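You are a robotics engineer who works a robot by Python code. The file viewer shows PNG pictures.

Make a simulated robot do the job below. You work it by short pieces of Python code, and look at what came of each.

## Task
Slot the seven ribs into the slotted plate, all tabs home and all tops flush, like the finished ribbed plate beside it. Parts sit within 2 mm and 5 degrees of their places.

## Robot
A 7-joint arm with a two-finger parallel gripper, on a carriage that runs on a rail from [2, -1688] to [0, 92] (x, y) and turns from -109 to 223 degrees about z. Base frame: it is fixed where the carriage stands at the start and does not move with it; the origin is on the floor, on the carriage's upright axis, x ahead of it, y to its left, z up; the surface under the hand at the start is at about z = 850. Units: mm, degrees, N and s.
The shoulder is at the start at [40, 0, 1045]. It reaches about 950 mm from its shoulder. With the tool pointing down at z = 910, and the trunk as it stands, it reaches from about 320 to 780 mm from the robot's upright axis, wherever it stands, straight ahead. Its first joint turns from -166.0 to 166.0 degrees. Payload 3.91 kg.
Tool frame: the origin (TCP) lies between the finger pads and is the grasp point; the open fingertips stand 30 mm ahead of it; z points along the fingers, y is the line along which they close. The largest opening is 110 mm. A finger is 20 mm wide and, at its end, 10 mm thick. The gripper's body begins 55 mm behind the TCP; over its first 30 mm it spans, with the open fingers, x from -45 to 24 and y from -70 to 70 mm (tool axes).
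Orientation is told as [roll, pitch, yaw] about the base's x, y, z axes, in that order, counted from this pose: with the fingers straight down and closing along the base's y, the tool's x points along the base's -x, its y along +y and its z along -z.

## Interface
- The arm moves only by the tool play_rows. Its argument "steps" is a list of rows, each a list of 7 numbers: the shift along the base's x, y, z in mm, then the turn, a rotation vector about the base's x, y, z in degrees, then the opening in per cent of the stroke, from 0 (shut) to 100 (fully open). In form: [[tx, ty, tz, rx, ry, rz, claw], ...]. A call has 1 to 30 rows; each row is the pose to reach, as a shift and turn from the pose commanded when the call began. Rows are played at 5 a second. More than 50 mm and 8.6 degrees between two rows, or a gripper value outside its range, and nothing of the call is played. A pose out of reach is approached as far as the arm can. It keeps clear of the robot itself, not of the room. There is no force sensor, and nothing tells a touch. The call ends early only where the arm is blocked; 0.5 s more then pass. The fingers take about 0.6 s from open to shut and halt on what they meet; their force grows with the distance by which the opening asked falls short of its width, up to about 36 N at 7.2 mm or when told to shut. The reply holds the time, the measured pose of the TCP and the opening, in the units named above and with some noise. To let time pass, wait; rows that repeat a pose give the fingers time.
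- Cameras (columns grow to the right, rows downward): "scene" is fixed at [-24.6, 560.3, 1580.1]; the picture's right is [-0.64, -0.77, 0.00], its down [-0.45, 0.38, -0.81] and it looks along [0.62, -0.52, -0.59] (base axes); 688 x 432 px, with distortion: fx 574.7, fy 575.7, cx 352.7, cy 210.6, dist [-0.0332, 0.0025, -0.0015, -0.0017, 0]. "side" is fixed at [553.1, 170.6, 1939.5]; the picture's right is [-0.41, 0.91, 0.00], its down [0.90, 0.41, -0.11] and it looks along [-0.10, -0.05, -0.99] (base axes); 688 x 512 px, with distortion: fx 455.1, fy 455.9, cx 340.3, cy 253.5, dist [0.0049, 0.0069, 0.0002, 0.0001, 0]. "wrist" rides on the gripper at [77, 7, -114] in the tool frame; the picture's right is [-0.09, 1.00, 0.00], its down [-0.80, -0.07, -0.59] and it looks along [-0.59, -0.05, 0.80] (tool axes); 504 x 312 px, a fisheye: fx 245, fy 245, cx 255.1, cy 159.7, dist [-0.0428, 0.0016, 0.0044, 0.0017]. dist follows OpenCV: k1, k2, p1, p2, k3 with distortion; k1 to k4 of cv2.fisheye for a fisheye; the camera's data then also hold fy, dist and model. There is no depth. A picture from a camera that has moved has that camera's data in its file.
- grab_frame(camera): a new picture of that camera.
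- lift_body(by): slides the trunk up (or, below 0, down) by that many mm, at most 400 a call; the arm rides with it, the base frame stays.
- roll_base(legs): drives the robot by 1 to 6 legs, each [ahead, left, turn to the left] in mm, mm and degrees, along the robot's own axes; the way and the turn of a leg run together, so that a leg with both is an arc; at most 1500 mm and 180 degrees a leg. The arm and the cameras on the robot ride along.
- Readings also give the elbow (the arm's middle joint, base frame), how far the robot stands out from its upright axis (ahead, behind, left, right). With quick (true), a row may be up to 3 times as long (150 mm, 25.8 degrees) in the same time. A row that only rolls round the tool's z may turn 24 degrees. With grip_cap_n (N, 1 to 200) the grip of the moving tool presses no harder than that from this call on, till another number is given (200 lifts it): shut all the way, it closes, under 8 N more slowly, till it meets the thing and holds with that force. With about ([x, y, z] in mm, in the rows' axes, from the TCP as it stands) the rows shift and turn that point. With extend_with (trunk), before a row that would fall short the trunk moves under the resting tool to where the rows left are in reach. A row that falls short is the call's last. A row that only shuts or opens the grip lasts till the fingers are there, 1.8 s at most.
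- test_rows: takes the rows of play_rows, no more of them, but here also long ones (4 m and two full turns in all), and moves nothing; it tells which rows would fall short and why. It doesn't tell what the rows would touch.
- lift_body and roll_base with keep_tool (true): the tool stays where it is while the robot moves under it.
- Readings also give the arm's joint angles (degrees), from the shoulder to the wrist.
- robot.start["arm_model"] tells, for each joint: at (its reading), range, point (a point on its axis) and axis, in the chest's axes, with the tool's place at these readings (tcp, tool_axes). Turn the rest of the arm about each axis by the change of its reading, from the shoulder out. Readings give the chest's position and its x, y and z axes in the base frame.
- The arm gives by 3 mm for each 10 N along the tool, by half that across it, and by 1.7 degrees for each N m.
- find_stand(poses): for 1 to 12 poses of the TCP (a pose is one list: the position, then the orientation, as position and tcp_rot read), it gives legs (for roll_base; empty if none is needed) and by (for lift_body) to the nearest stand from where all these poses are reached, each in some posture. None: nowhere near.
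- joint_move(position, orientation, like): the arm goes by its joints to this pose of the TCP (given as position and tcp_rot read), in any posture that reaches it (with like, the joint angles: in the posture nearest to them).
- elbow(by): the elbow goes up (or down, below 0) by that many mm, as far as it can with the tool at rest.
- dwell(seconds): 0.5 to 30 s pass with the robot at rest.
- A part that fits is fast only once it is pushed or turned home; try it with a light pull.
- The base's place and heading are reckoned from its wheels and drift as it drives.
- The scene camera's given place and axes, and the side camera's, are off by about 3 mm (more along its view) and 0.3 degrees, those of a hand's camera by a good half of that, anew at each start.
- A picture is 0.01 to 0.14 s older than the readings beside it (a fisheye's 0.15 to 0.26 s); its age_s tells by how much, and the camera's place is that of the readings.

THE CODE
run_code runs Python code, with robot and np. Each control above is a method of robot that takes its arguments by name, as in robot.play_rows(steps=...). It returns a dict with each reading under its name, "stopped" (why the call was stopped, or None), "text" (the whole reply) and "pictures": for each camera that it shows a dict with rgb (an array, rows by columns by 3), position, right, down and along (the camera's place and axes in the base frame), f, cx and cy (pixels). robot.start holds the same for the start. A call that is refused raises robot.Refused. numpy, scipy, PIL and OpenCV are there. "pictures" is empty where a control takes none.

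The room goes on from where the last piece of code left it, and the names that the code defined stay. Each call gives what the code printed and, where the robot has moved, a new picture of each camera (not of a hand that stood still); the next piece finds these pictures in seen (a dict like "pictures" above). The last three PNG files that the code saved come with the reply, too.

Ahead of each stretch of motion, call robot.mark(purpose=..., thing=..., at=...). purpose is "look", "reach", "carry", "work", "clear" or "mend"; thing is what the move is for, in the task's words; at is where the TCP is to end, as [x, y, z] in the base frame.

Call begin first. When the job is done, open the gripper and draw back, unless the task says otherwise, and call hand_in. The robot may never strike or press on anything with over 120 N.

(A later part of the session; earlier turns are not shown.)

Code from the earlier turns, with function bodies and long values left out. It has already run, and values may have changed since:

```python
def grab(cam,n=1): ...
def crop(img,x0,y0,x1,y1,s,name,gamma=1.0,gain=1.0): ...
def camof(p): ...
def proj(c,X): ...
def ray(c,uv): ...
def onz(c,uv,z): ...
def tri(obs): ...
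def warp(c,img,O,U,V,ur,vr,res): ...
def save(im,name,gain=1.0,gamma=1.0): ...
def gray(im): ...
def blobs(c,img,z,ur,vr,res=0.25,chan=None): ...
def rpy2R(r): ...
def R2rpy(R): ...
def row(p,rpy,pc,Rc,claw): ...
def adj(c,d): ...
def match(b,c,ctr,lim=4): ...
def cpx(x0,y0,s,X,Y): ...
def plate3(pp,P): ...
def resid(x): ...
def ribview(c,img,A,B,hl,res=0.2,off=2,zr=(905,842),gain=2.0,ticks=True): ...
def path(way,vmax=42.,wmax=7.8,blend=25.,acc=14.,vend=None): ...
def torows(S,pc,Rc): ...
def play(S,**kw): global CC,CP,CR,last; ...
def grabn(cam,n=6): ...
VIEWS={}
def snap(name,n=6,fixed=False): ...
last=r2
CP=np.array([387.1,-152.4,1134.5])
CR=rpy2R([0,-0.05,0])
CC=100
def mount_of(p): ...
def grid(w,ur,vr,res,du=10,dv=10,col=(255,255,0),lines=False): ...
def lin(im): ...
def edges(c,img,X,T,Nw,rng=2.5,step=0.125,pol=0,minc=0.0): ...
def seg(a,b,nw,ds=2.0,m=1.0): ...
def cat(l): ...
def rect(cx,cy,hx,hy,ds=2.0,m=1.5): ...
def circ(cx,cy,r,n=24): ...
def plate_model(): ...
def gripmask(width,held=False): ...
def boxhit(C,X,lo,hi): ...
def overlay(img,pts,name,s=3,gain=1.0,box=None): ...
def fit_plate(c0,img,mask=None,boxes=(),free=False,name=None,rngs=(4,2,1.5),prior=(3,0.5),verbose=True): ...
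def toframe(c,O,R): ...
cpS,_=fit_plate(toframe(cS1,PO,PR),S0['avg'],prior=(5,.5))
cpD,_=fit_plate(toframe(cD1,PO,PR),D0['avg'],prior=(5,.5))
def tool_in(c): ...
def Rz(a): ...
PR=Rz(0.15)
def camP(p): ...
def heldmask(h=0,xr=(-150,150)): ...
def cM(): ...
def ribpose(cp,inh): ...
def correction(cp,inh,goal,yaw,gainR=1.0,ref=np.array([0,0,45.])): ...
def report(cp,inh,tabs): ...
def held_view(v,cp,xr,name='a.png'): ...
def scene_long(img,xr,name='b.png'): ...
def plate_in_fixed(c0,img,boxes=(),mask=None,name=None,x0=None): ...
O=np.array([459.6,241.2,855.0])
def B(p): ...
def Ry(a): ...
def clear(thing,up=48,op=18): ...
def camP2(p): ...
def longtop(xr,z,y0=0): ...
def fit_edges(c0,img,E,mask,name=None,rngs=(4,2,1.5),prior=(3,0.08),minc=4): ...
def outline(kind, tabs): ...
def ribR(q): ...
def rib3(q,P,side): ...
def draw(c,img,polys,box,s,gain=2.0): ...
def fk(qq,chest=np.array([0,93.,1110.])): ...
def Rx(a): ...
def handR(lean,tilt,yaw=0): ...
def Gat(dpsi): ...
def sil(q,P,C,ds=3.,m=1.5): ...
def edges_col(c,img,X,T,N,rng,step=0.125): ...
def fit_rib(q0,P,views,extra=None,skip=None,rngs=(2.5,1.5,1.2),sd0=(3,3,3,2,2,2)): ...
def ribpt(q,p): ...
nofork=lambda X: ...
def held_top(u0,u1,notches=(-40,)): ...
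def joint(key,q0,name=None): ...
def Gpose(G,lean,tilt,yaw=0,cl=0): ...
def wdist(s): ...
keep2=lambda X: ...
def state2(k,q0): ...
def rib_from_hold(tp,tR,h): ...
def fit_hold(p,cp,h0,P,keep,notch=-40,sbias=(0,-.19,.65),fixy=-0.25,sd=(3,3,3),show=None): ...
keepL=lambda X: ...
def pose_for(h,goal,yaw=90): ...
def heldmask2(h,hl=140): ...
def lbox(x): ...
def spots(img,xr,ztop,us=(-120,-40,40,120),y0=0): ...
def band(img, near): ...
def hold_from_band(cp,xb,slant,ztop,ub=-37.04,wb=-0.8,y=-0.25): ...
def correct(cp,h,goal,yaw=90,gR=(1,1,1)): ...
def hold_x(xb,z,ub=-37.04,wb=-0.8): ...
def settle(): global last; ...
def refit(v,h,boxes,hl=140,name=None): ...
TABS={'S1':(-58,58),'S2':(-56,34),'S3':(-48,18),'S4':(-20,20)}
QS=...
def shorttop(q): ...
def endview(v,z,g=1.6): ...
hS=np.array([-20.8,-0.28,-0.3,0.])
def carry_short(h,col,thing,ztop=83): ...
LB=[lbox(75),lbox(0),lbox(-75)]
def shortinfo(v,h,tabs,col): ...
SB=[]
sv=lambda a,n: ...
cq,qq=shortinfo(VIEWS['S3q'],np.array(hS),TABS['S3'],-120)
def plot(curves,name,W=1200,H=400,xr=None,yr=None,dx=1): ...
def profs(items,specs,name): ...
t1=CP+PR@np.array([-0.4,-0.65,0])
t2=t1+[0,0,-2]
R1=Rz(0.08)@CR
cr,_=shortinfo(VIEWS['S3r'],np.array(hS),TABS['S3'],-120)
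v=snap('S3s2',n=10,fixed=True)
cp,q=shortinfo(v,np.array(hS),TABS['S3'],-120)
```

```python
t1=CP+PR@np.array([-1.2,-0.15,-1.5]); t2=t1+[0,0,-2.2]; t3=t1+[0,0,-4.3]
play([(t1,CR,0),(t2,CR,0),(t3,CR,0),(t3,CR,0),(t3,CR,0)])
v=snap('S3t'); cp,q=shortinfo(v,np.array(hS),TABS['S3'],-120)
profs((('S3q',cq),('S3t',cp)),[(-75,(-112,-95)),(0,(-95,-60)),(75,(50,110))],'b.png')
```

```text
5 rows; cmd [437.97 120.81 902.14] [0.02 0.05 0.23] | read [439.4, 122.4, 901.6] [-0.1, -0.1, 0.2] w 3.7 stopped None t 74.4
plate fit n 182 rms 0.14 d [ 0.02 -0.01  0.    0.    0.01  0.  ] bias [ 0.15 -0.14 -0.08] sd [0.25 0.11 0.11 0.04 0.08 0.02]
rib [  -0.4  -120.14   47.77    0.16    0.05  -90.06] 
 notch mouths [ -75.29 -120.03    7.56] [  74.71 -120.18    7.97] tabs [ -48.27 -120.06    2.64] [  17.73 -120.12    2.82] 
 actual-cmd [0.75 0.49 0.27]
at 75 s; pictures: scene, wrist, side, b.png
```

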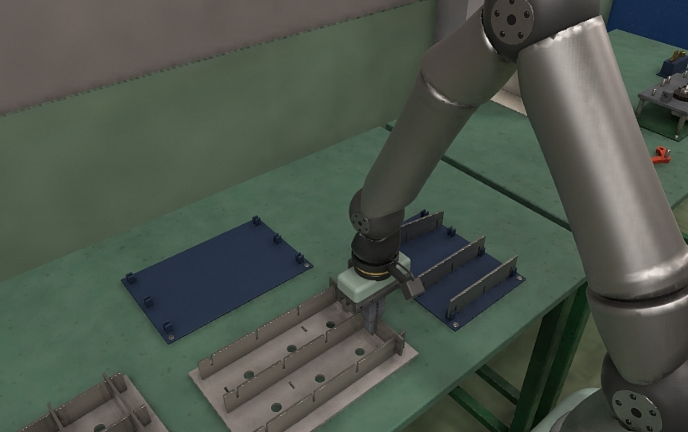

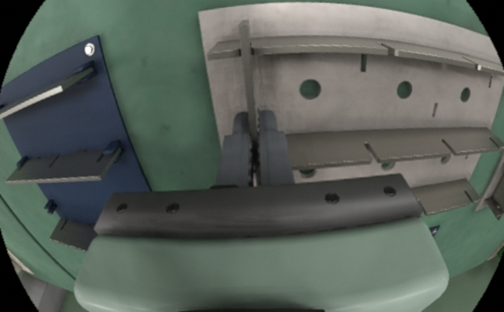

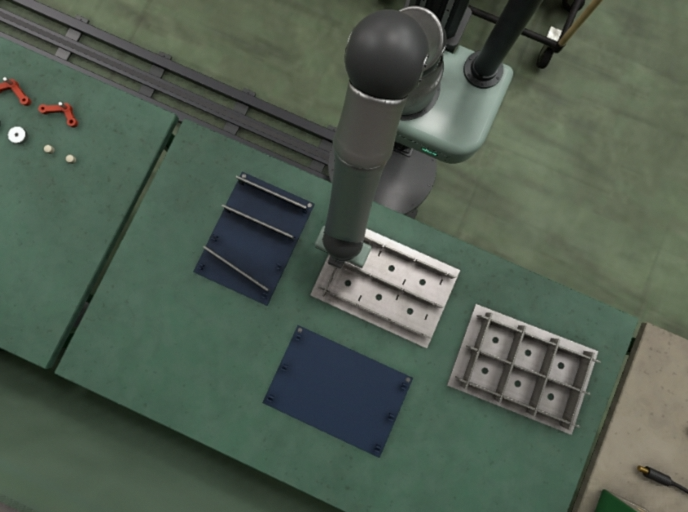

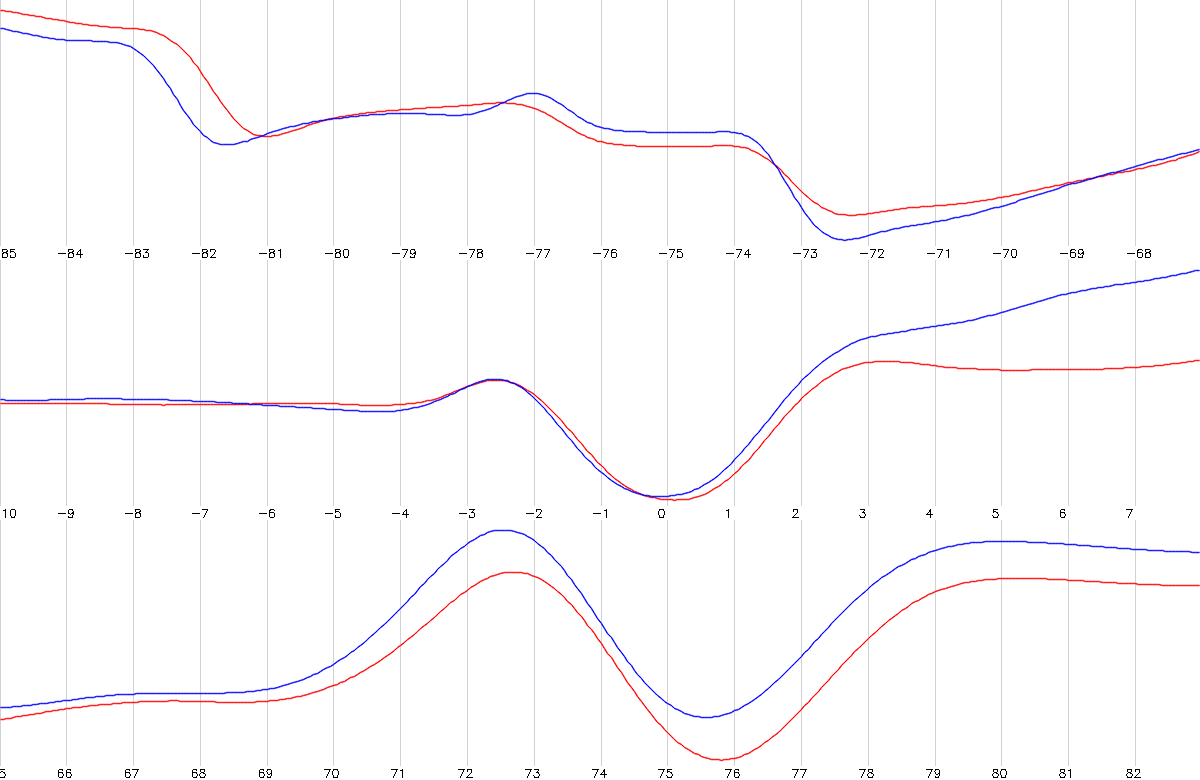

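```python
t0=CP+PR@np.array([0.15,0.05,0])
play([(t0+[0,0,-z],CR,0) for z in(2,4,5.6,5.6,5.6)])
v=snap('S3u'); cp,q=shortinfo(v,np.array(hS),TABS['S3'],-120)
```

```text
5 rows; cmd [438.12 120.86 896.54] [0.02 0.05 0.23] | read [437.9, 121.9, 895.2] [-0.1, 0.0, 0.2] w 3.7 stopped None t 75.6
plate fit n 166 rms 0.13 d [ 0.03 -0.01  0.    0.    0.01  0.  ] bias [ 0.19 -0.16 -0.06] sd [0.29 0.13 0.1  0.04 0.1  0.02]
rib [  -0.15 -120.09   42.16    0.03   -0.03  -90.07] 
 notch mouths [ -75.13 -120.02    2.12] [  74.87 -120.2     2.19] tabs [ -48.13 -120.06   -2.86] [  17.87 -120.13   -2.83] 
 actual-cmd [0.85 0.49 0.3 ]
at 76 s; pictures: scene, wrist, side
```

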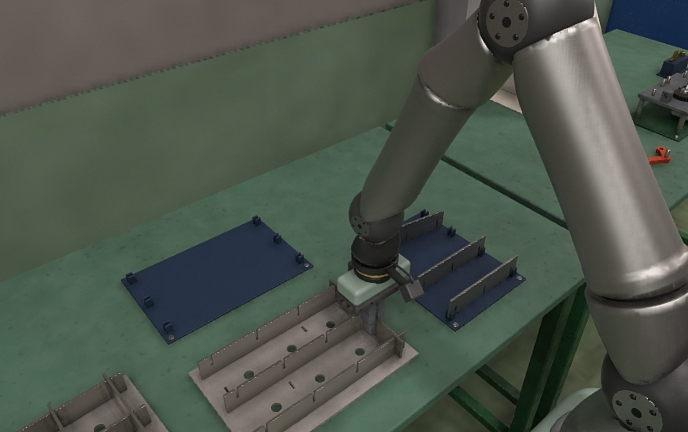

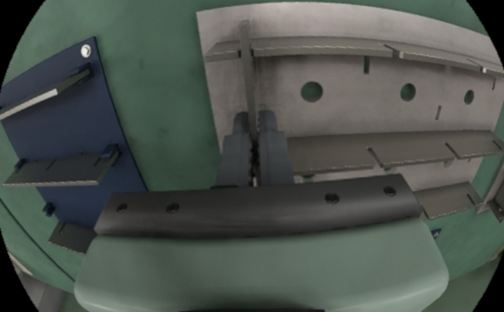

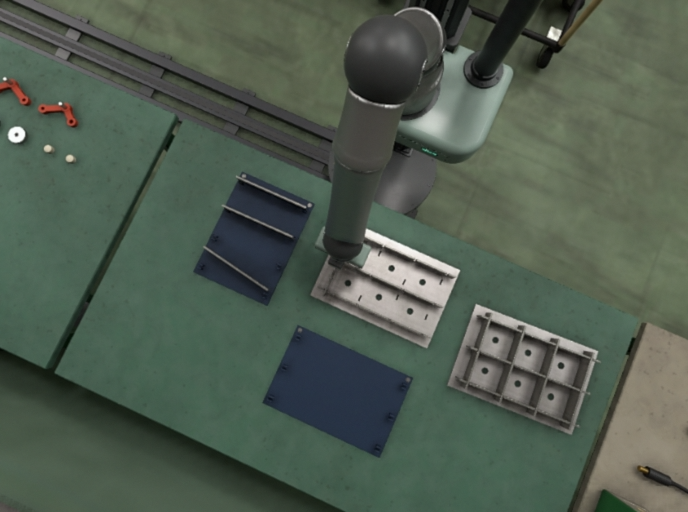

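```python
t0=CP.copy()
play([(t0+[0,0,-z],CR,0) for z in(2.2,4.2,5.4,5.4,5.4)])
v=snap('S3v',fixed=True); cp,q=shortinfo(v,np.array(hS),TABS['S3'],-120)
sv(endview(v,1.3),'e.png')
crop(v['S'],320,280,430,380,9,'c.png',gain=1.7);
```

```text
5 rows; cmd [438.12 120.86 891.14] [0.02 0.05 0.23] | read [440.6, 122.6, 894.8] [0.0, 0.1, 0.1] w 3.7 stopped None t 76.7
plate fit n 164 rms 0.14 d [ 0.01 -0.    0.    0.    0.    0.  ] bias [ 0.15 -0.19 -0.08] sd [0.29 0.13 0.11 0.04 0.1  0.02]
rib [  -0.16 -120.14   39.78    0.01    0.01  -90.07] 
 notch mouths [ -75.15 -120.03   -0.24] [  74.85 -120.22   -0.2 ] tabs [ -48.15 -120.07   -5.23] [  17.85 -120.15   -5.22] 
 actual-cmd [0.83 0.45 3.33]
at 77 s; pictures: scene, wrist, side, e.png, c.png
```

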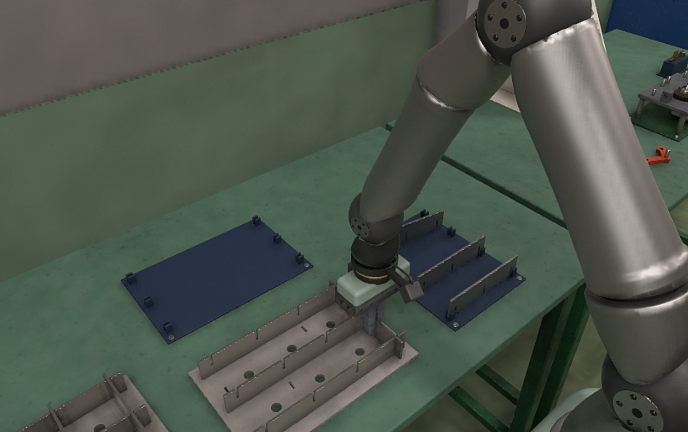

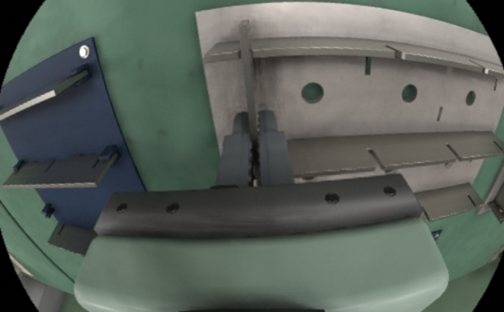

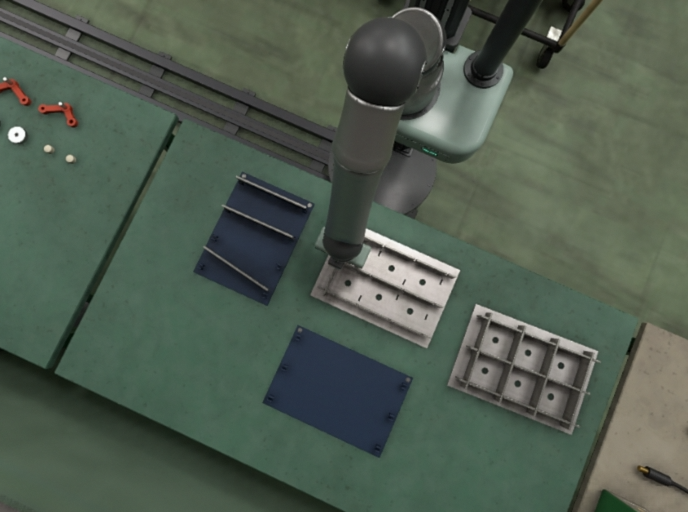

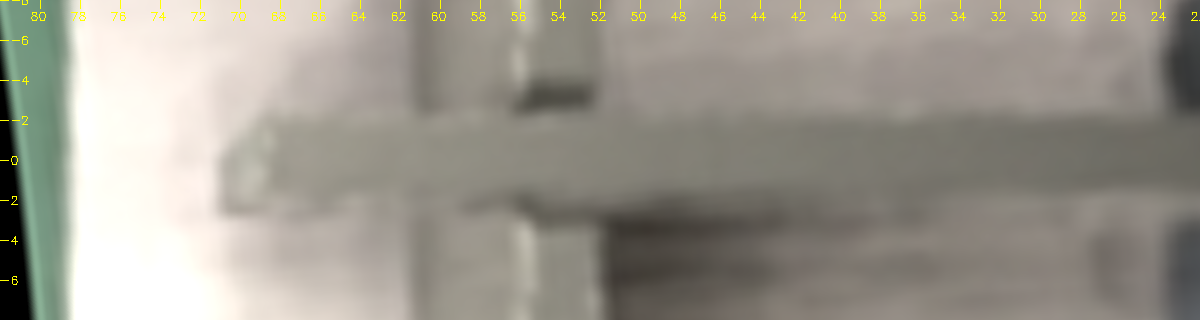

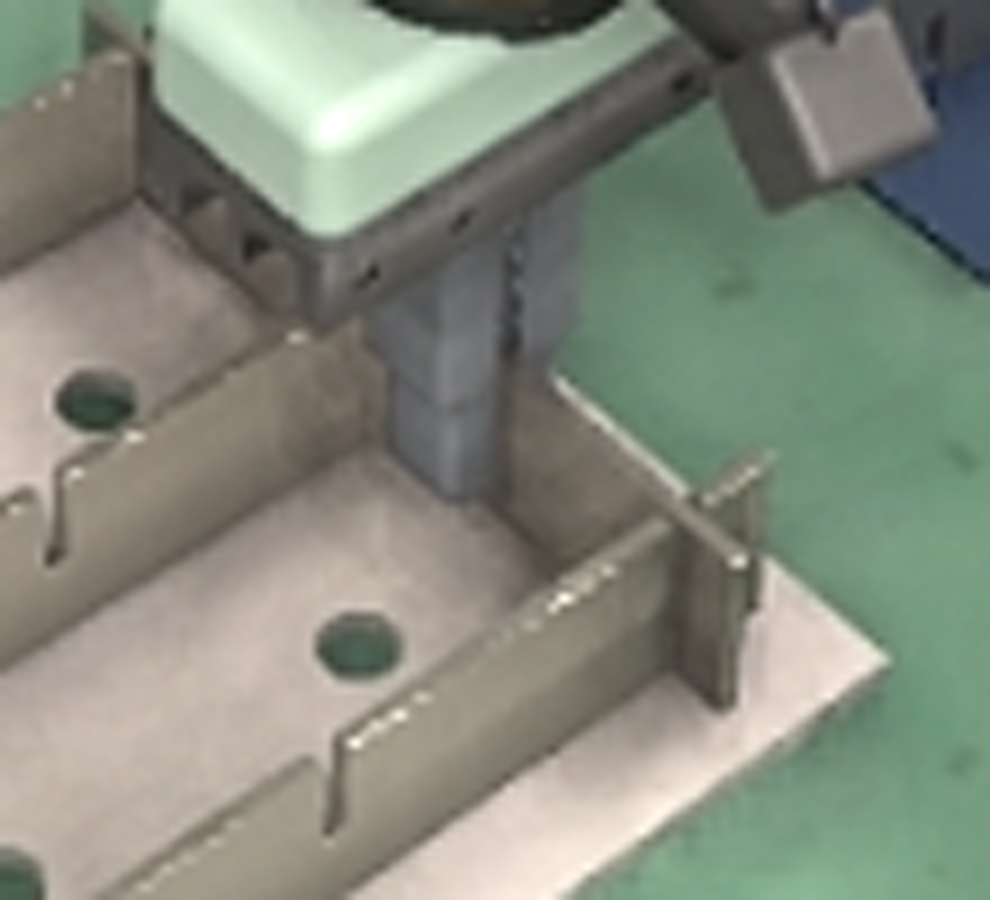

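```python
SB.append(([-92,-124,-1],[92,-116,42]))
def reach_short(nm,yaw,thing,off=(0,0,0),zg=43.3,go=True):
    qs=QS[nm]; R=rpy2R([0,0,yaw]); c=np.array([qs[0],qs[1],zg])+R[:,0]*20.5-np.array(off)
    pg=B(c); Rg=PR@R
    S=path([(CP,CR,CC),(np.r_[CP[:2],pg[2]+56],CR,22),(pg+[0,0,56],Rg,22),(pg,Rg,22)],blend=16,acc=11,vend=8,vmax=42,wmax=8.2); S+=[S[-1]]*2
    print(np.array([np.r_[(s[0]-O)@PR,R2rpy(s[1])[2]] for s in S]))
    t=robot.test_rows(steps=torows(S,CP,CR))['text']; print(t)
    if go and t.startswith('every'):
        robot.mark(purpose='reach',thing=thing,at=[float(a) for a in pg]); play(S); print(last['joint angles'])
CP=CP+0  
t0=CP+[0,0,3]
robot.mark(purpose='clear',thing='first short rib',at=[float(a) for a in t0+[0,0,50]])
play([(t0,CR,18)]+path([(t0,CR,18),(t0+[0,0,50],CR,22)],acc=14,vend=22))
reach_short('S1',-90,'second short rib',off=(0.6,0.7,0.5),go=False)
```

```text
5 rows; cmd [438.12 120.86 944.14] [0.02 0.05 0.23] | read [439.2, 123.7, 942.1] [0.0, 0.1, 0.1] w 23.7 stopped None t 78.2
[[ -21.94 -120.74   95.65    0.01]
 [ -23.9  -127.06   98.8    -2.98]
 [ -27.64 -139.15   98.8    -8.72]
 [ -32.77 -155.72   98.8   -16.58]
 [ -38.07 -172.82   98.8   -24.69]
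 [ -43.36 -189.93   98.8   -32.8 ]
 [ -48.66 -207.03   98.8   -40.91]
 [ -53.95 -224.13   98.8   -49.03]
 [ -59.25 -241.23   98.8   -57.14]
 [ -64.54 -258.33   98.8   -65.25]
 [ -69.84 -275.43   98.8   -73.36]
 [ -75.13 -292.53   98.8   -81.47]
 [ -79.5  -306.64   97.46  -88.16]
 [ -80.6  -310.2    78.41  -89.85]
 [ -80.6  -310.2    58.63  -89.85]
 [ -80.6  -310.2    46.76  -89.85]
 [ -80.6  -310.2    42.8   -89.85]
 [ -80.6  -310.2    42.8   -89.85]
 [ -80.6  -310.2    42.8   -89.85]]
every row is in reach
at 78 s; pictures: scene, wrist, side
```

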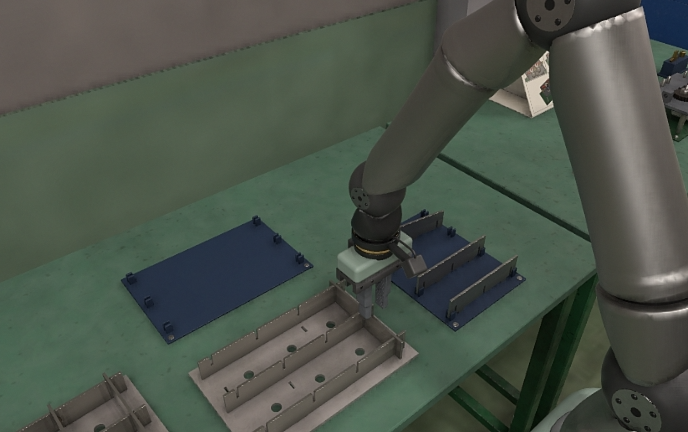

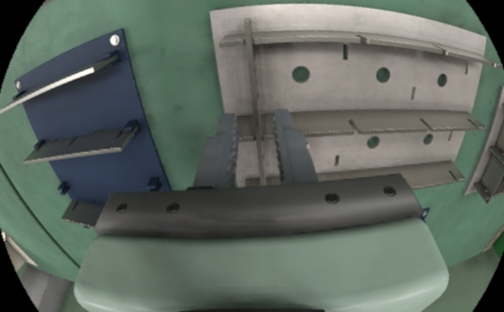

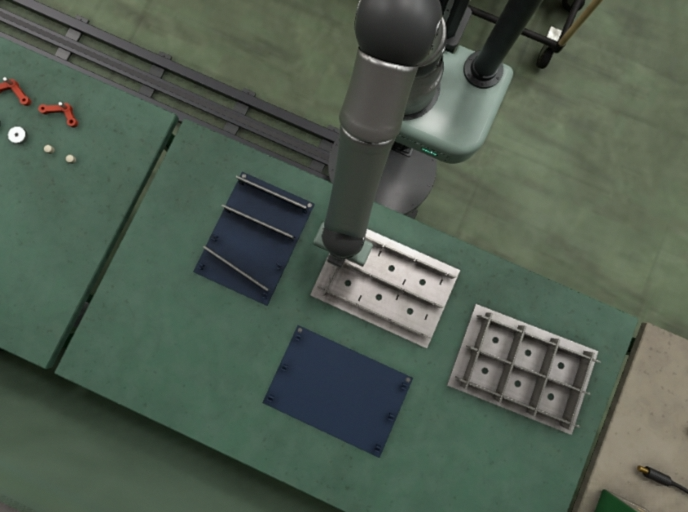

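```python
reach_short('S1',-90,'second short rib',off=(0.6,0.7,0.5))
v=snap('S1h',fixed=True)
def fit_rack(v,names,w=24,name='a.png'):
    c=fit_edges(camP2(v),v['avg'],cat([shorttop(QS[n]) for n in names]),gripmask(w),name=name)
    tp,tR=tool_in(c); print('tcp',tp,R2rpy(tR),'act-cmd',tp-(v['CP']-O)@PR); return c
c=fit_rack(v,['S1','S2','S4'])
sv(endview(v,0.,g=2),'e.png')
```

```text
[[ -21.94 -120.74   95.65    0.01]
 [ -23.9  -127.06   98.8    -2.98]
 [ -27.64 -139.15   98.8    -8.72]
 [ -32.77 -155.72   98.8   -16.58]
 [ -38.07 -172.82   98.8   -24.69]
 [ -43.36 -189.93   98.8   -32.8 ]
 [ -48.66 -207.03   98.8   -40.91]
 [ -53.95 -224.13   98.8   -49.03]
 [ -59.25 -241.23   98.8   -57.14]
 [ -64.54 -258.33   98.8   -65.25]
 [ -69.84 -275.43   98.8   -73.36]
 [ -75.13 -292.53   98.8   -81.47]
 [ -79.5  -306.64   97.46  -88.16]
 [ -80.6  -310.2    78.41  -89.85]
 [ -80.6  -310.2    58.63  -89.85]
 [ -80.6  -310.2    46.76  -89.85]
 [ -80.6  -310.2    42.8   -89.85]
 [ -80.6  -310.2    42.8   -89.85]
 [ -80.6  -310.2    42.8   -89.85]]
every row is in reach
19 rows; cmd [379.81 -69.21 897.8 ] [  0.     0.   -89.85] | read [378.6, -67.0, 898.4] [-0.1, 0.0, -89.9] w 23.7 stopped None t 82.1
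[13.2, 29.0, -13.9, 131.0, 18.2, 21.8, 47.4]
fit n 175 rms 0.24 [ 1.16 -0.4   0.24 -0.09 -0.05  0.12  0.07] sd [0.11 0.16 0.1  0.07 0.05 0.04 0.03]
tcp [ -80.71 -310.64   43.04] [ -0.05  -0.22 -89.98] act-cmd [-0.11 -0.44  0.24]
at 82 s; pictures: scene, wrist, side, a.png, e.png
```

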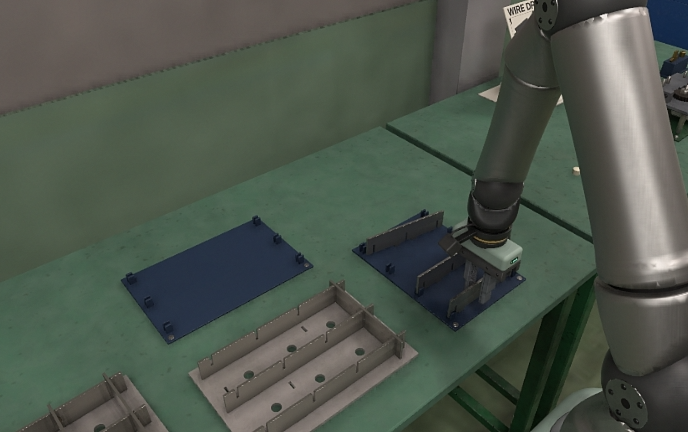

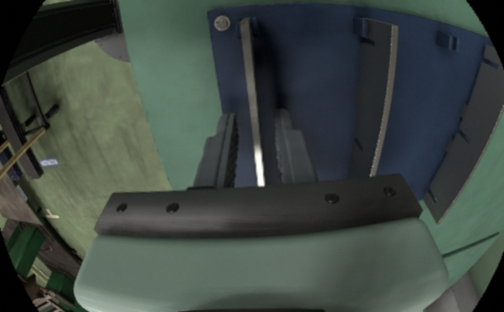

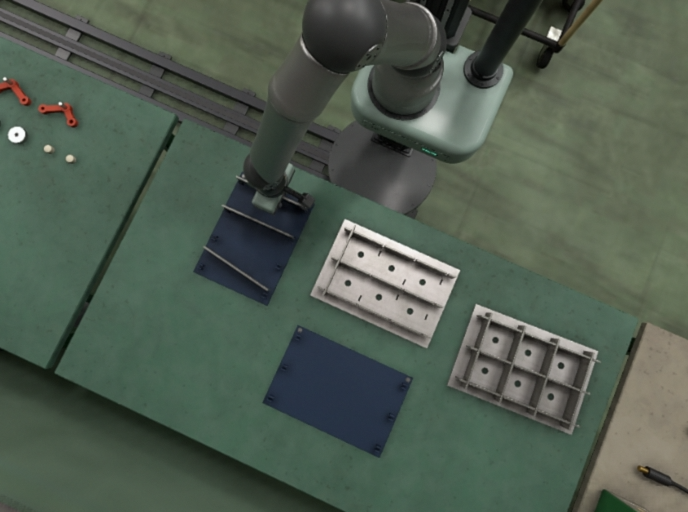

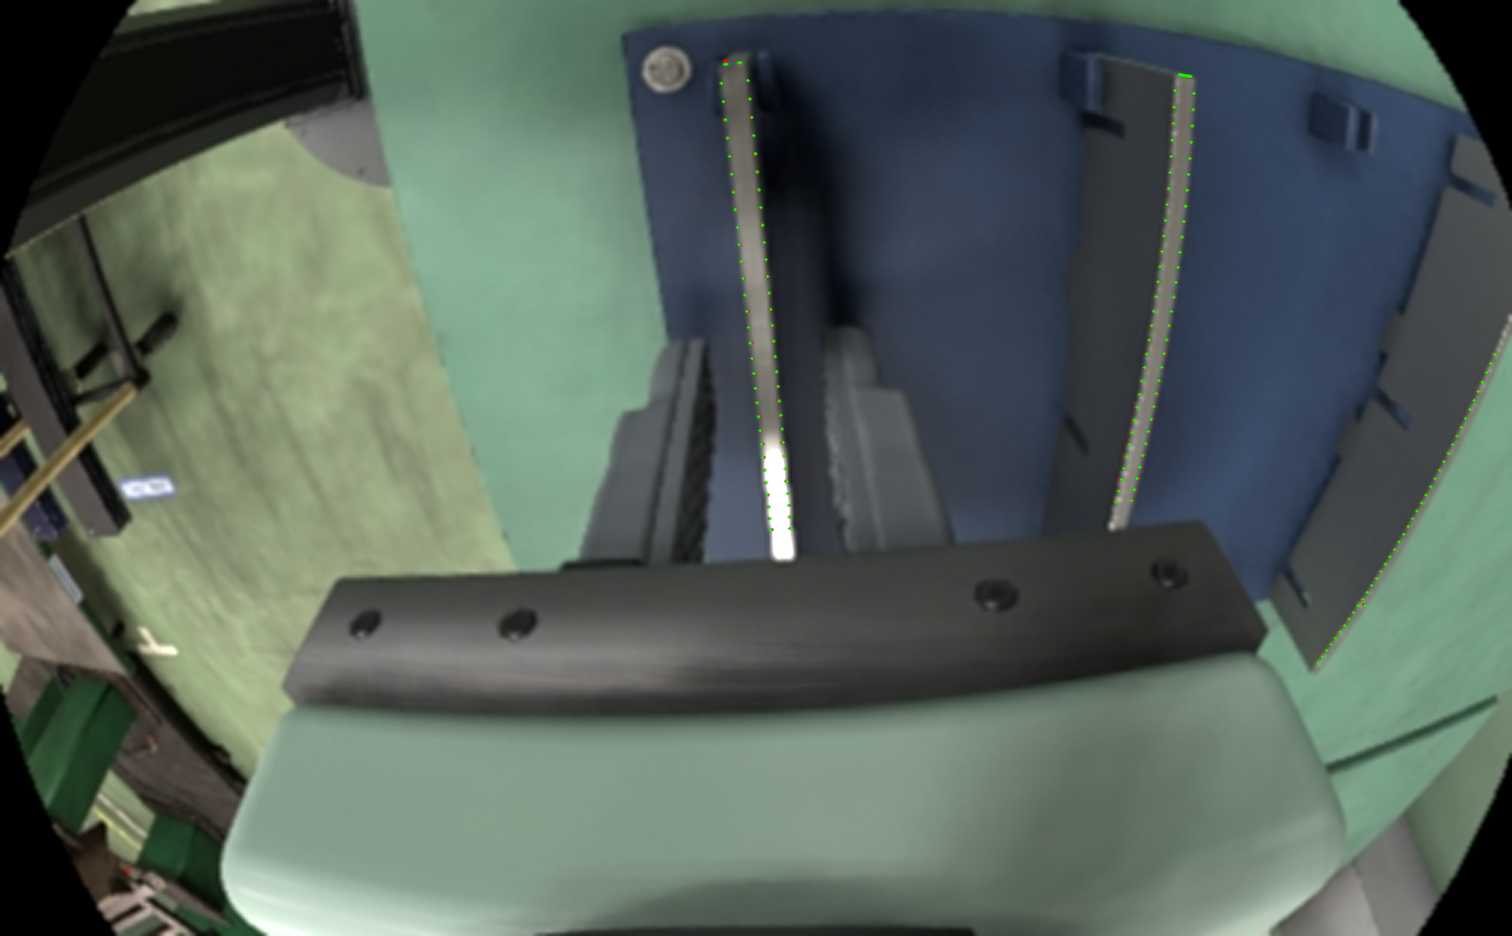

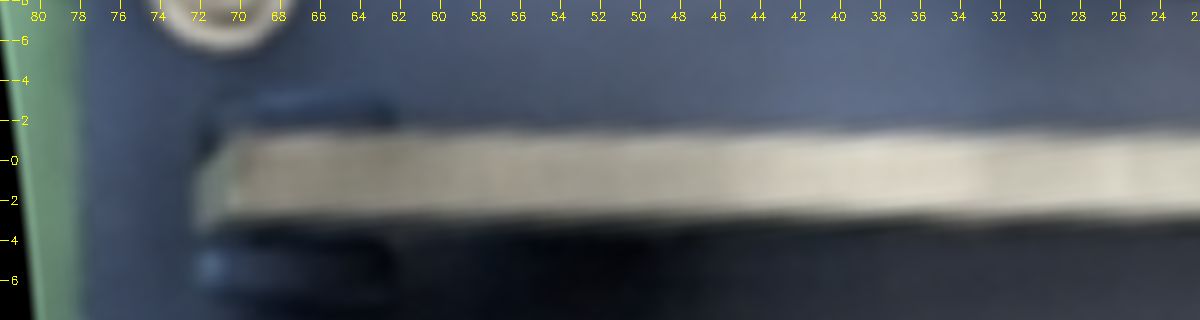

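```python
t0=CP+CR[:,1]*0.95
play([(t0,CR,17),(t0,CR,0),(t0,CR,0)])
v=snap('S1g',fixed=True)
c=fit_rack(v,['S1','S2','S4'],w=4,name=None)
tp,tR=tool_in(c); print('hold',tR.T@(QS['S1'][:3]-tp), 'slant', np.degrees(tR[2,0]))
sv(np.vstack([endview(v,1.3,g=2),endview(VIEWS['S3g'],1.3,g=2)]),'e.png')
c3=fit_rack(VIEWS['S3g'],['S1','S2','S3','S4'],w=4,name=None); tp3,tR3=tool_in(c3); print('hold S3',tR3.T@(QS['S3'][:3]-tp3), 'slant', np.degrees(tR3[2,0]))
```

```text
3 rows; cmd [380.76 -69.21 897.8 ] [  0.     0.   -89.85] | read [378.2, -69.1, 898.8] [-0.1, 0.0, -89.9] w 3.7 stopped None t 83.1
fit n 153 rms 0.23 [ 0.68 -0.34 -0.44 -0.14 -0.35 -0.02  0.09] sd [0.13 0.19 0.11 0.08 0.06 0.05 0.04]
tcp [ -79.79 -310.87   42.57] [  0.2   -0.32 -90.12] act-cmd [-0.14 -0.67 -0.23]
hold [-19.13  -0.17  -0.32] slant -0.32215471500000614
fit n 236 rms 0.27 [ 1.44  0.31 -0.01  0.21  0.13 -0.04  0.11] sd [0.09 0.13 0.07 0.06 0.03 0.03 0.03]
tcp [  70.07 -309.13   42.49] [ -0.34   0.03 -90.07] act-cmd [ 0.8   1.14 -0.57]
hold S3 [-20.87  -0.05  -0.52] slant 0.027424487998707444
at 83 s; pictures: scene, wrist, side, e.png
```

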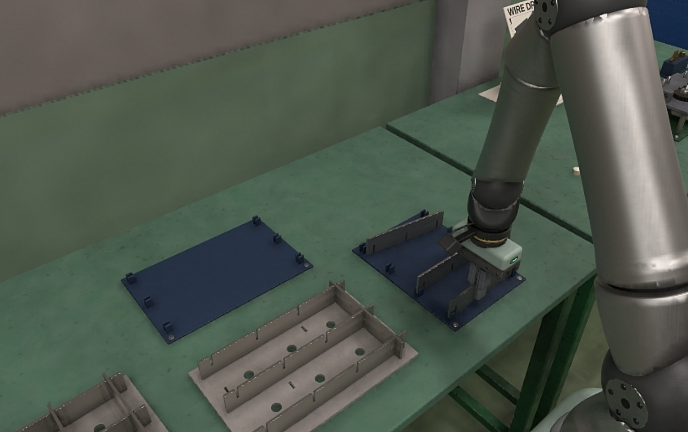

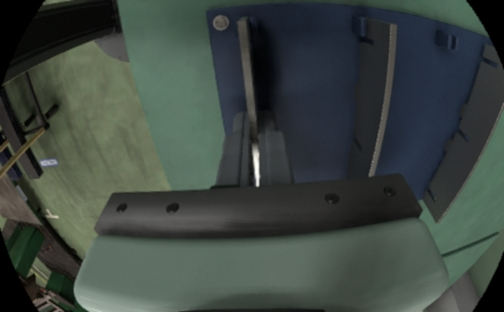

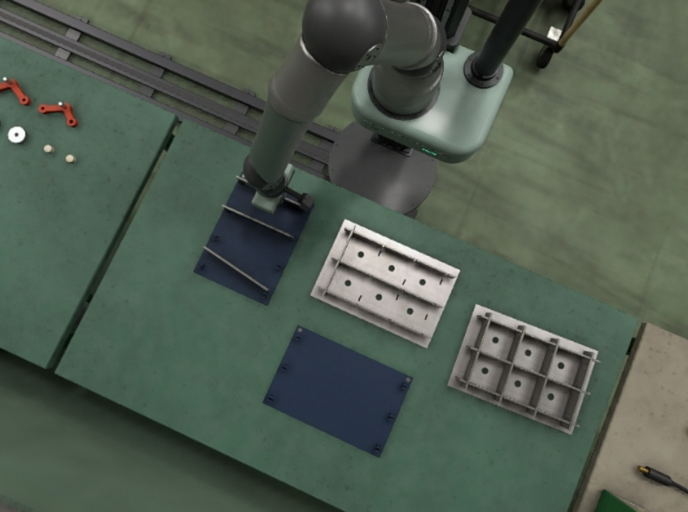

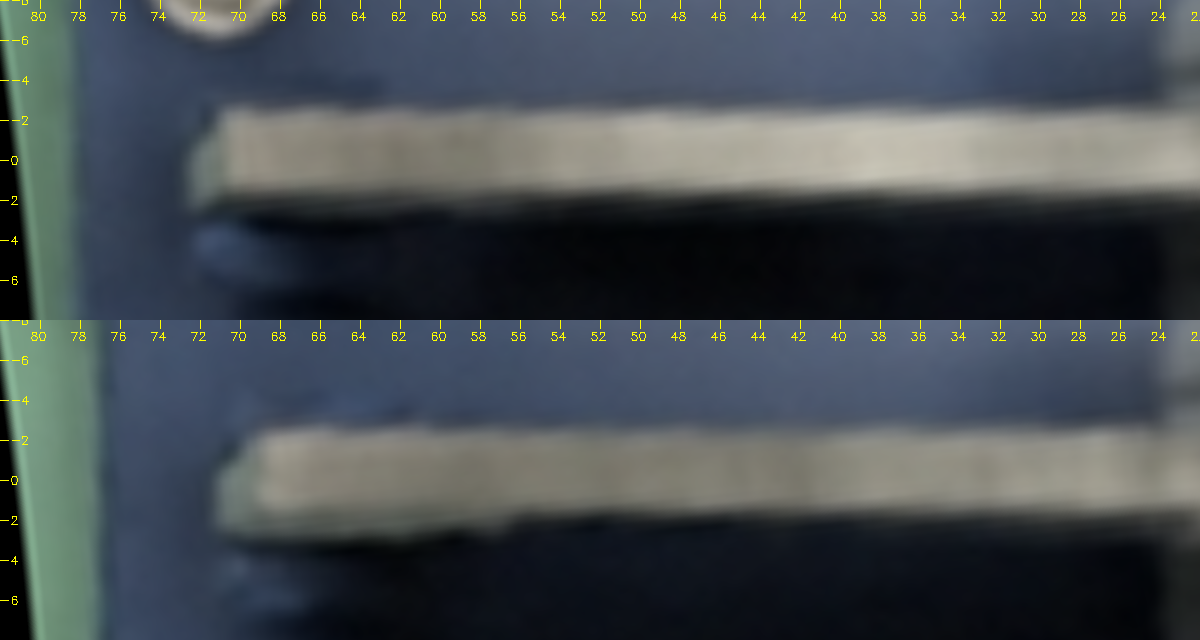

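```python
h1=np.array([-19.2,-0.28,-0.4,0.2])
carry_short(h1,-40,'second short rib',ztop=83)
v=snap('S1p',fixed=True); cp,q=shortinfo(v,h1,TABS['S1'],-40)
sv(np.vstack([endview(v,1.3),endview(VIEWS['S3p'],1.3)]),'e.png')
```

```text
[[ -79.93 -239.24    6.08  -79.93 -419.24    5.45]
 [ -79.93 -239.24   24.45  -79.93 -419.24   23.82]
 [ -80.12 -238.22   51.88  -79.05 -418.22   51.25]
 [ -83.35 -221.43   62.48  -64.31 -400.42   61.89]
 [ -87.73 -199.02   62.44  -43.8  -373.57   61.9 ]
 [ -96.63  -61.49   62.06   79.38  -99.22   61.99]
 [ -93.71  -50.72   62.03   85.29  -69.71   62.  ]
 [ -91.2   -43.21   59.66   88.71  -48.91   59.65]
 [ -90.04  -40.11   51.45   89.96  -40.29   51.45]
 [ -90.    -40.     41.44   90.    -40.     41.44]
 [ -90.    -40.     38.     90.    -40.     38.  ]]
every row is in reach
20 rows; cmd [440.51 201.43 937.53] [-0.   -0.2   0.15] | read [440.8, 201.5, 938.4] [0.0, -0.2, 0.0] w 3.7 stopped None t 87.2
[-9.0, 26.0, 7.0, 123.7, -6.1, 30.3, 20.5]
plate fit n 239 rms 0.13 d [ 0. -0.  0.  0.  0.  0.] bias [ 0.13 -0.1  -0.14] sd [0.17 0.13 0.1  0.03 0.05 0.01]
rib [  0.57 -40.21  84.92   0.22   0.12 -90.09] 
 notch mouths [-74.28 -40.01  44.63] [ 75.72 -40.25  45.2 ] tabs [-57.26 -40.03  39.7 ] [ 58.74 -40.22  40.14] 
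 actual-cmd [ 0.57 -0.18  1.84]
at 87 s; pictures: scene, wrist, side, e.png
```

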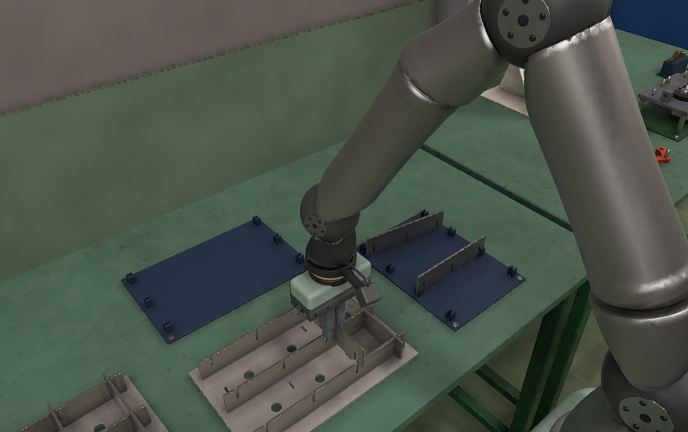

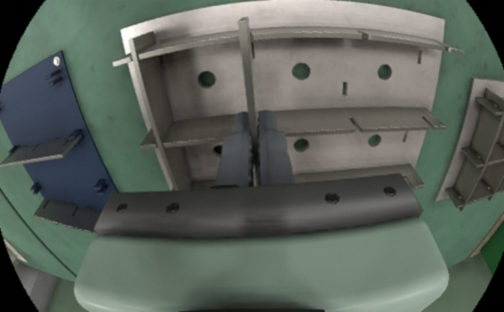

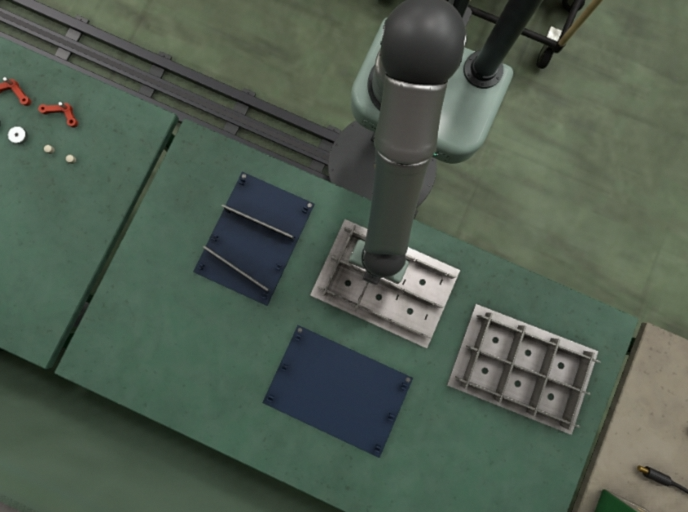

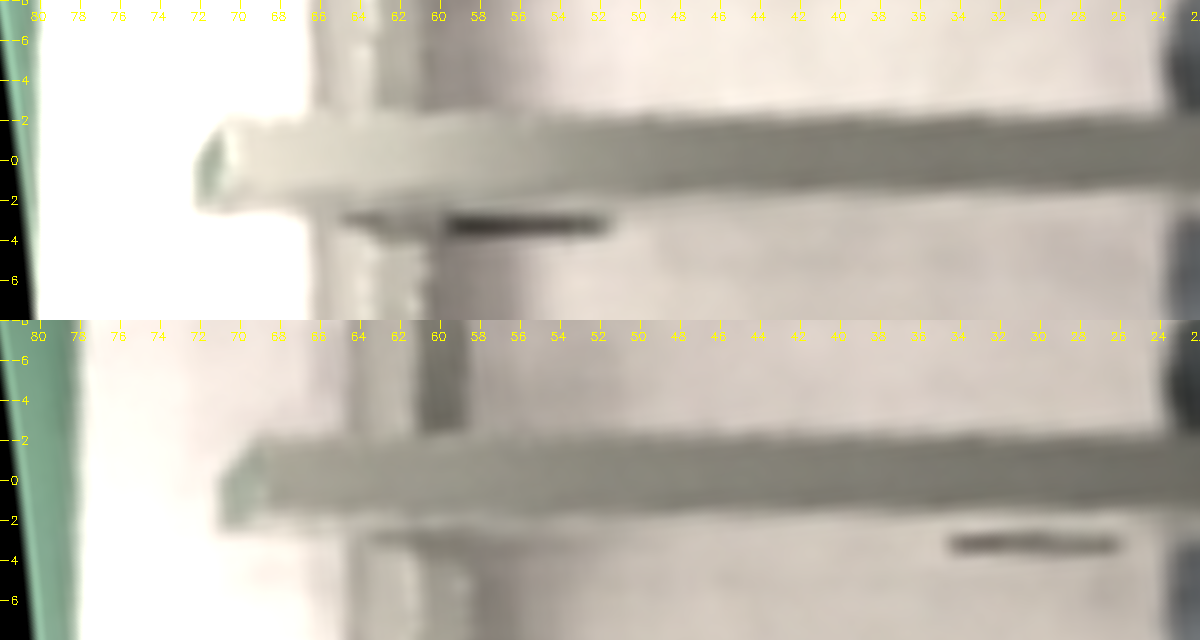

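```python
def lower(cp,h,col,z,dxy=(0,0),gR=(0.7,0.7,0.7),vend=5,rep=2):
    tgt,Rt=correct(cp,h,[dxy[0],col+dxy[1],z],yaw=0,gR=gR); print('shift',tgt-CP)
    a=tgt.copy(); a[2]=CP[2]-min(2.0,(CP[2]-tgt[2])/3)
    S=[(a,Rt,0)]+path([(a,Rt,0),(tgt,Rt,0)],acc=6,vend=vend,vmax=9); S+=[S[-1]]*rep
    return play(S)
robot.mark(purpose='work',thing='second short rib',at=[float(a) for a in pose_for(h1,[0,-40,40],yaw=0)[0]])
lower(cp,h1,-40,62.5)
v=snap('S1q'); cp,q=shortinfo(v,h1,TABS['S1'],-40)
profs((('S1q',cp),),[(-75,(-30,30)),(0,(-10,30)),(75,(90,110))],'b.png')
```

```text
shift [ -0.62   0.16 -22.36]
7 rows; cmd [439.88 201.59 915.17] [-0.08 -0.05  0.22] | read [439.3, 202.4, 916.0] [0.1, -0.2, 0.1] w 3.7 stopped None t 88.7
plate fit n 203 rms 0.16 d [-0. -0. -0.  0. -0. -0.] bias [ 0.18 -0.13 -0.15] sd [0.16 0.13 0.1  0.03 0.05 0.01]
rib [ -0.96 -40.39  61.35   0.26   0.13 -90.07] 
 notch mouths [-75.78 -40.22  21.01] [ 74.22 -40.39  21.69] tabs [-58.75 -40.22  16.09] [ 57.25 -40.36  16.61] 
 actual-cmd [-0.33 -0.53  0.63]
at 89 s; pictures: scene, wrist, side, b.png
```

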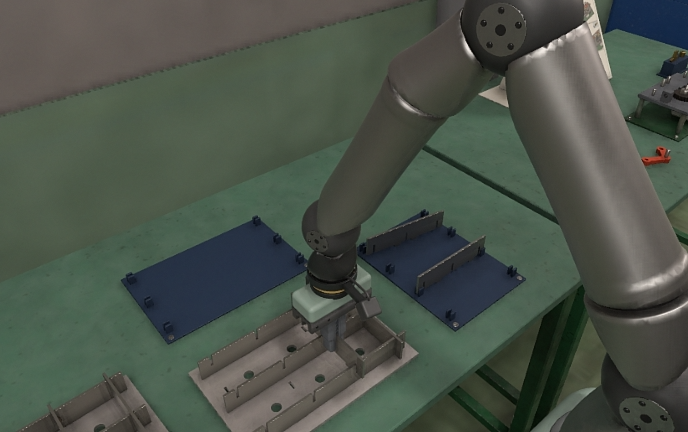

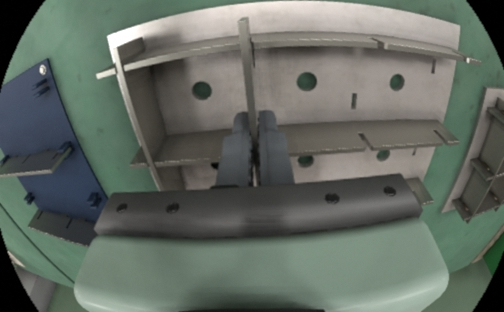

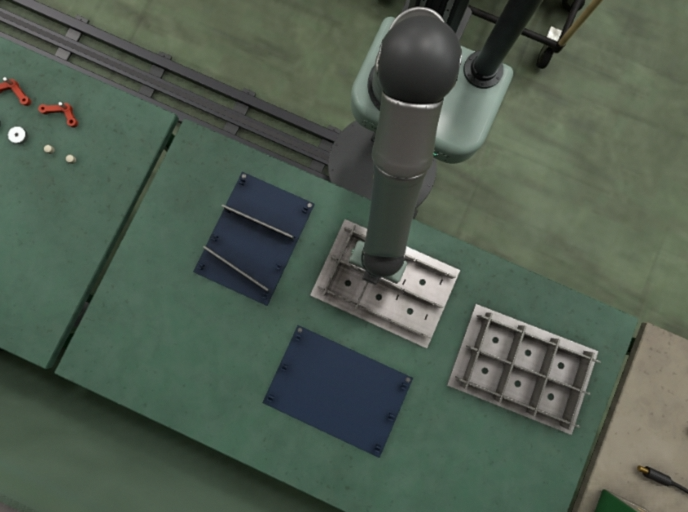

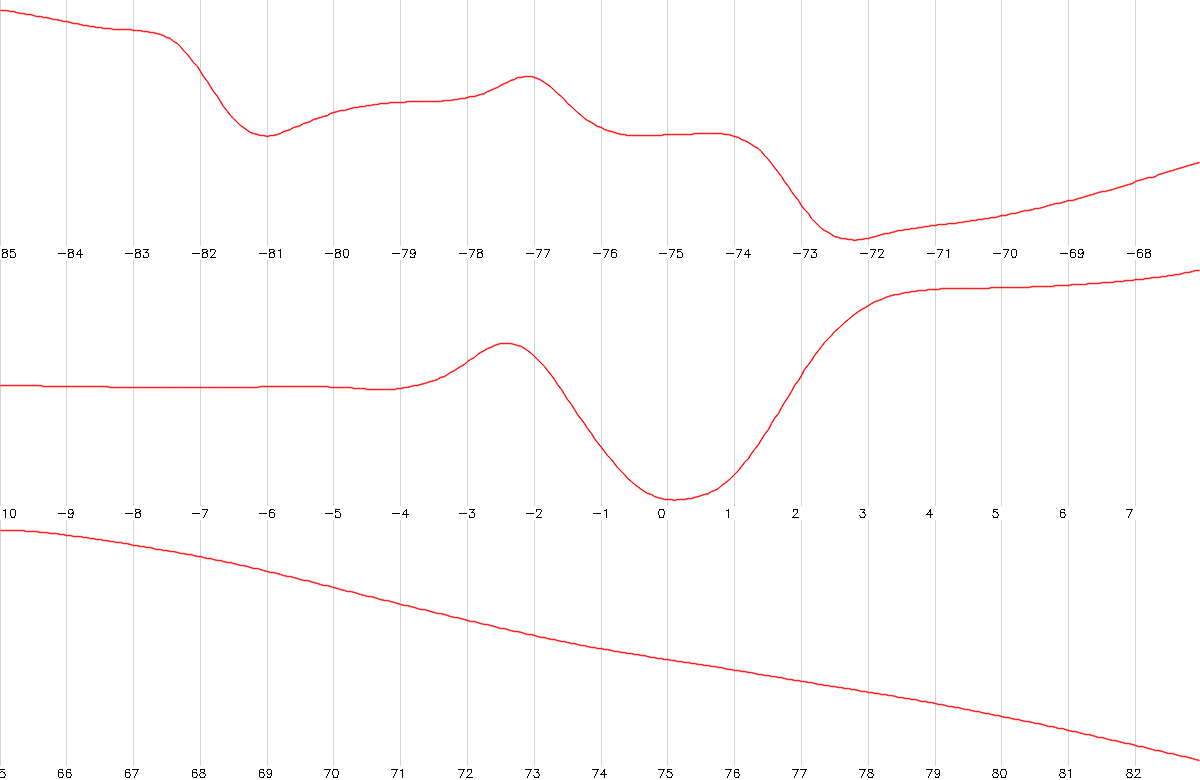

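```python
t0=CP+PR@np.array([0.7,0.3,0])
play([(t0+[0,0,-z],CR,0) for z in(0,1.2,3,5,5,5)])
v=snap('S1r'); cp,q=shortinfo(v,h1,TABS['S1'],-40)
profs((('S1q',shortinfo(VIEWS['S1q'],h1,TABS['S1'],-40)[0]),('S1r',cp)),[(-75,(-30,30)),(0,(-10,30))],'b.png')
```

```text
6 rows; cmd [440.58 201.89 910.17] [-0.08 -0.05  0.22] | read [440.8, 203.3, 909.3] [0.0, -0.1, 0.0] w 3.7 stopped None t 90.0
plate fit n 199 rms 0.16 d [ 0. -0.  0.  0.  0.  0.] bias [ 0.23 -0.14 -0.17] sd [0.15 0.11 0.09 0.03 0.05 0.01]
rib [  0.19 -39.83  55.23   0.11   0.01 -90.14] 
 notch mouths [-74.74 -39.65  15.08] [ 75.26 -40.01  15.37] tabs [-57.73 -39.69  10.11] [ 58.27 -39.97  10.34] 
 actual-cmd [ 0.11 -0.25 -0.45]
plate fit n 203 rms 0.16 d [-0. -0. -0.  0. -0. -0.] bias [ 0.18 -0.13 -0.15] sd [0.16 0.13 0.1  0.03 0.05 0.01]
rib [ -0.96 -40.39  61.35   0.26   0.13 -90.07] 
 notch mouths [-75.78 -40.22  21.01] [ 74.22 -40.39  21.69] tabs [-58.75 -40.22  16.09] [ 57.25 -40.36  16.61] 
 actual-cmd [-1.03 -0.83  5.63]
at 90 s; pictures: scene, wrist, side, b.png
```

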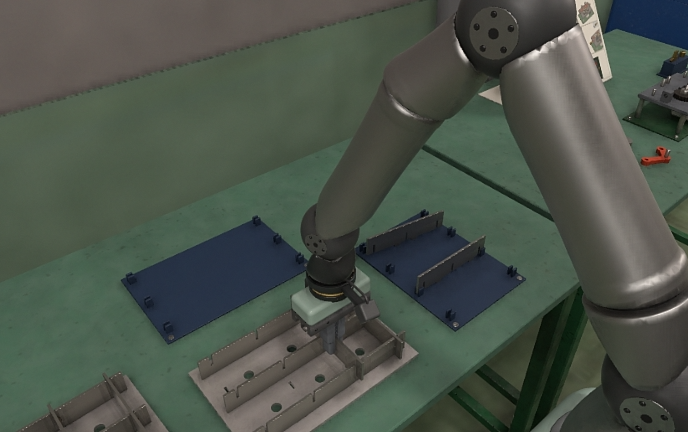

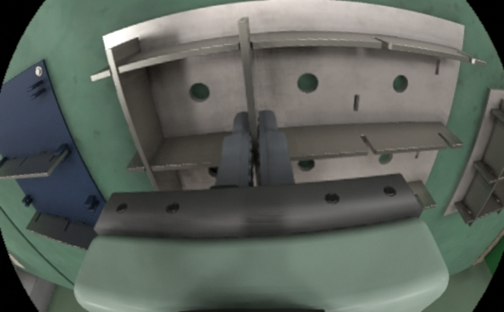

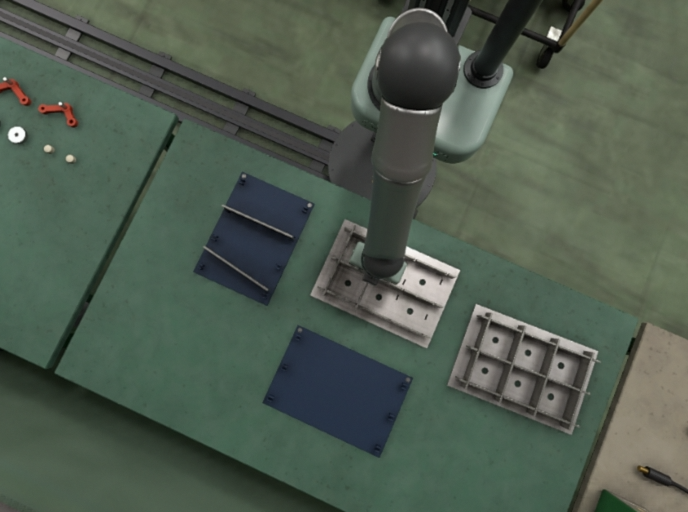

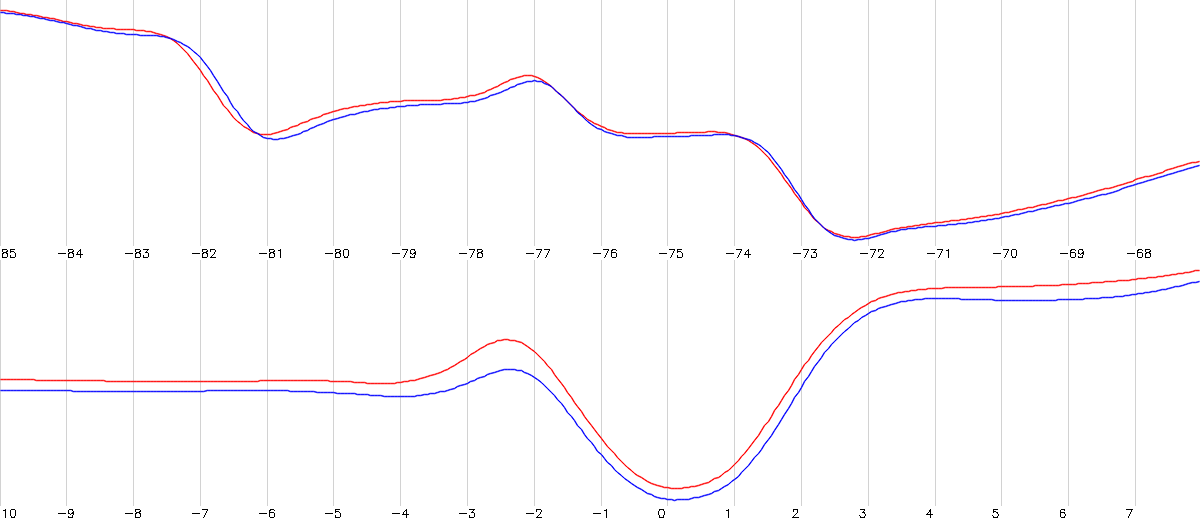

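```python
t0=CP+PR@np.array([-0.15,-0.1,0])
play([(t0+[0,0,-z],CR,0) for z in(2.5,6,9,11.2,13.2,13.2,13.2)])
v=snap('S1s'); cp,q=shortinfo(v,h1,TABS['S1'],-40)
```

```text
7 rows; cmd [440.43 201.79 896.97] [-0.08 -0.05  0.22] | read [441.2, 202.2, 896.3] [0.0, -0.2, 0.0] w 3.7 stopped None t 91.5
plate fit n 162 rms 0.12 d [ 0.  0.  0. -0.  0. -0.] bias [ 0.31 -0.12 -0.13] sd [0.19 0.11 0.09 0.03 0.07 0.01]
rib [  0.25 -39.78  42.5    0.1    0.05 -90.09] 
 notch mouths [-74.67 -39.62   2.37] [ 75.33 -39.86   2.64] tabs [-57.67 -39.64  -2.6 ] [ 58.33 -39.83  -2.39] 
 actual-cmd [ 0.33 -0.11  0.03]
at 92 s; pictures: scene, wrist, side
```

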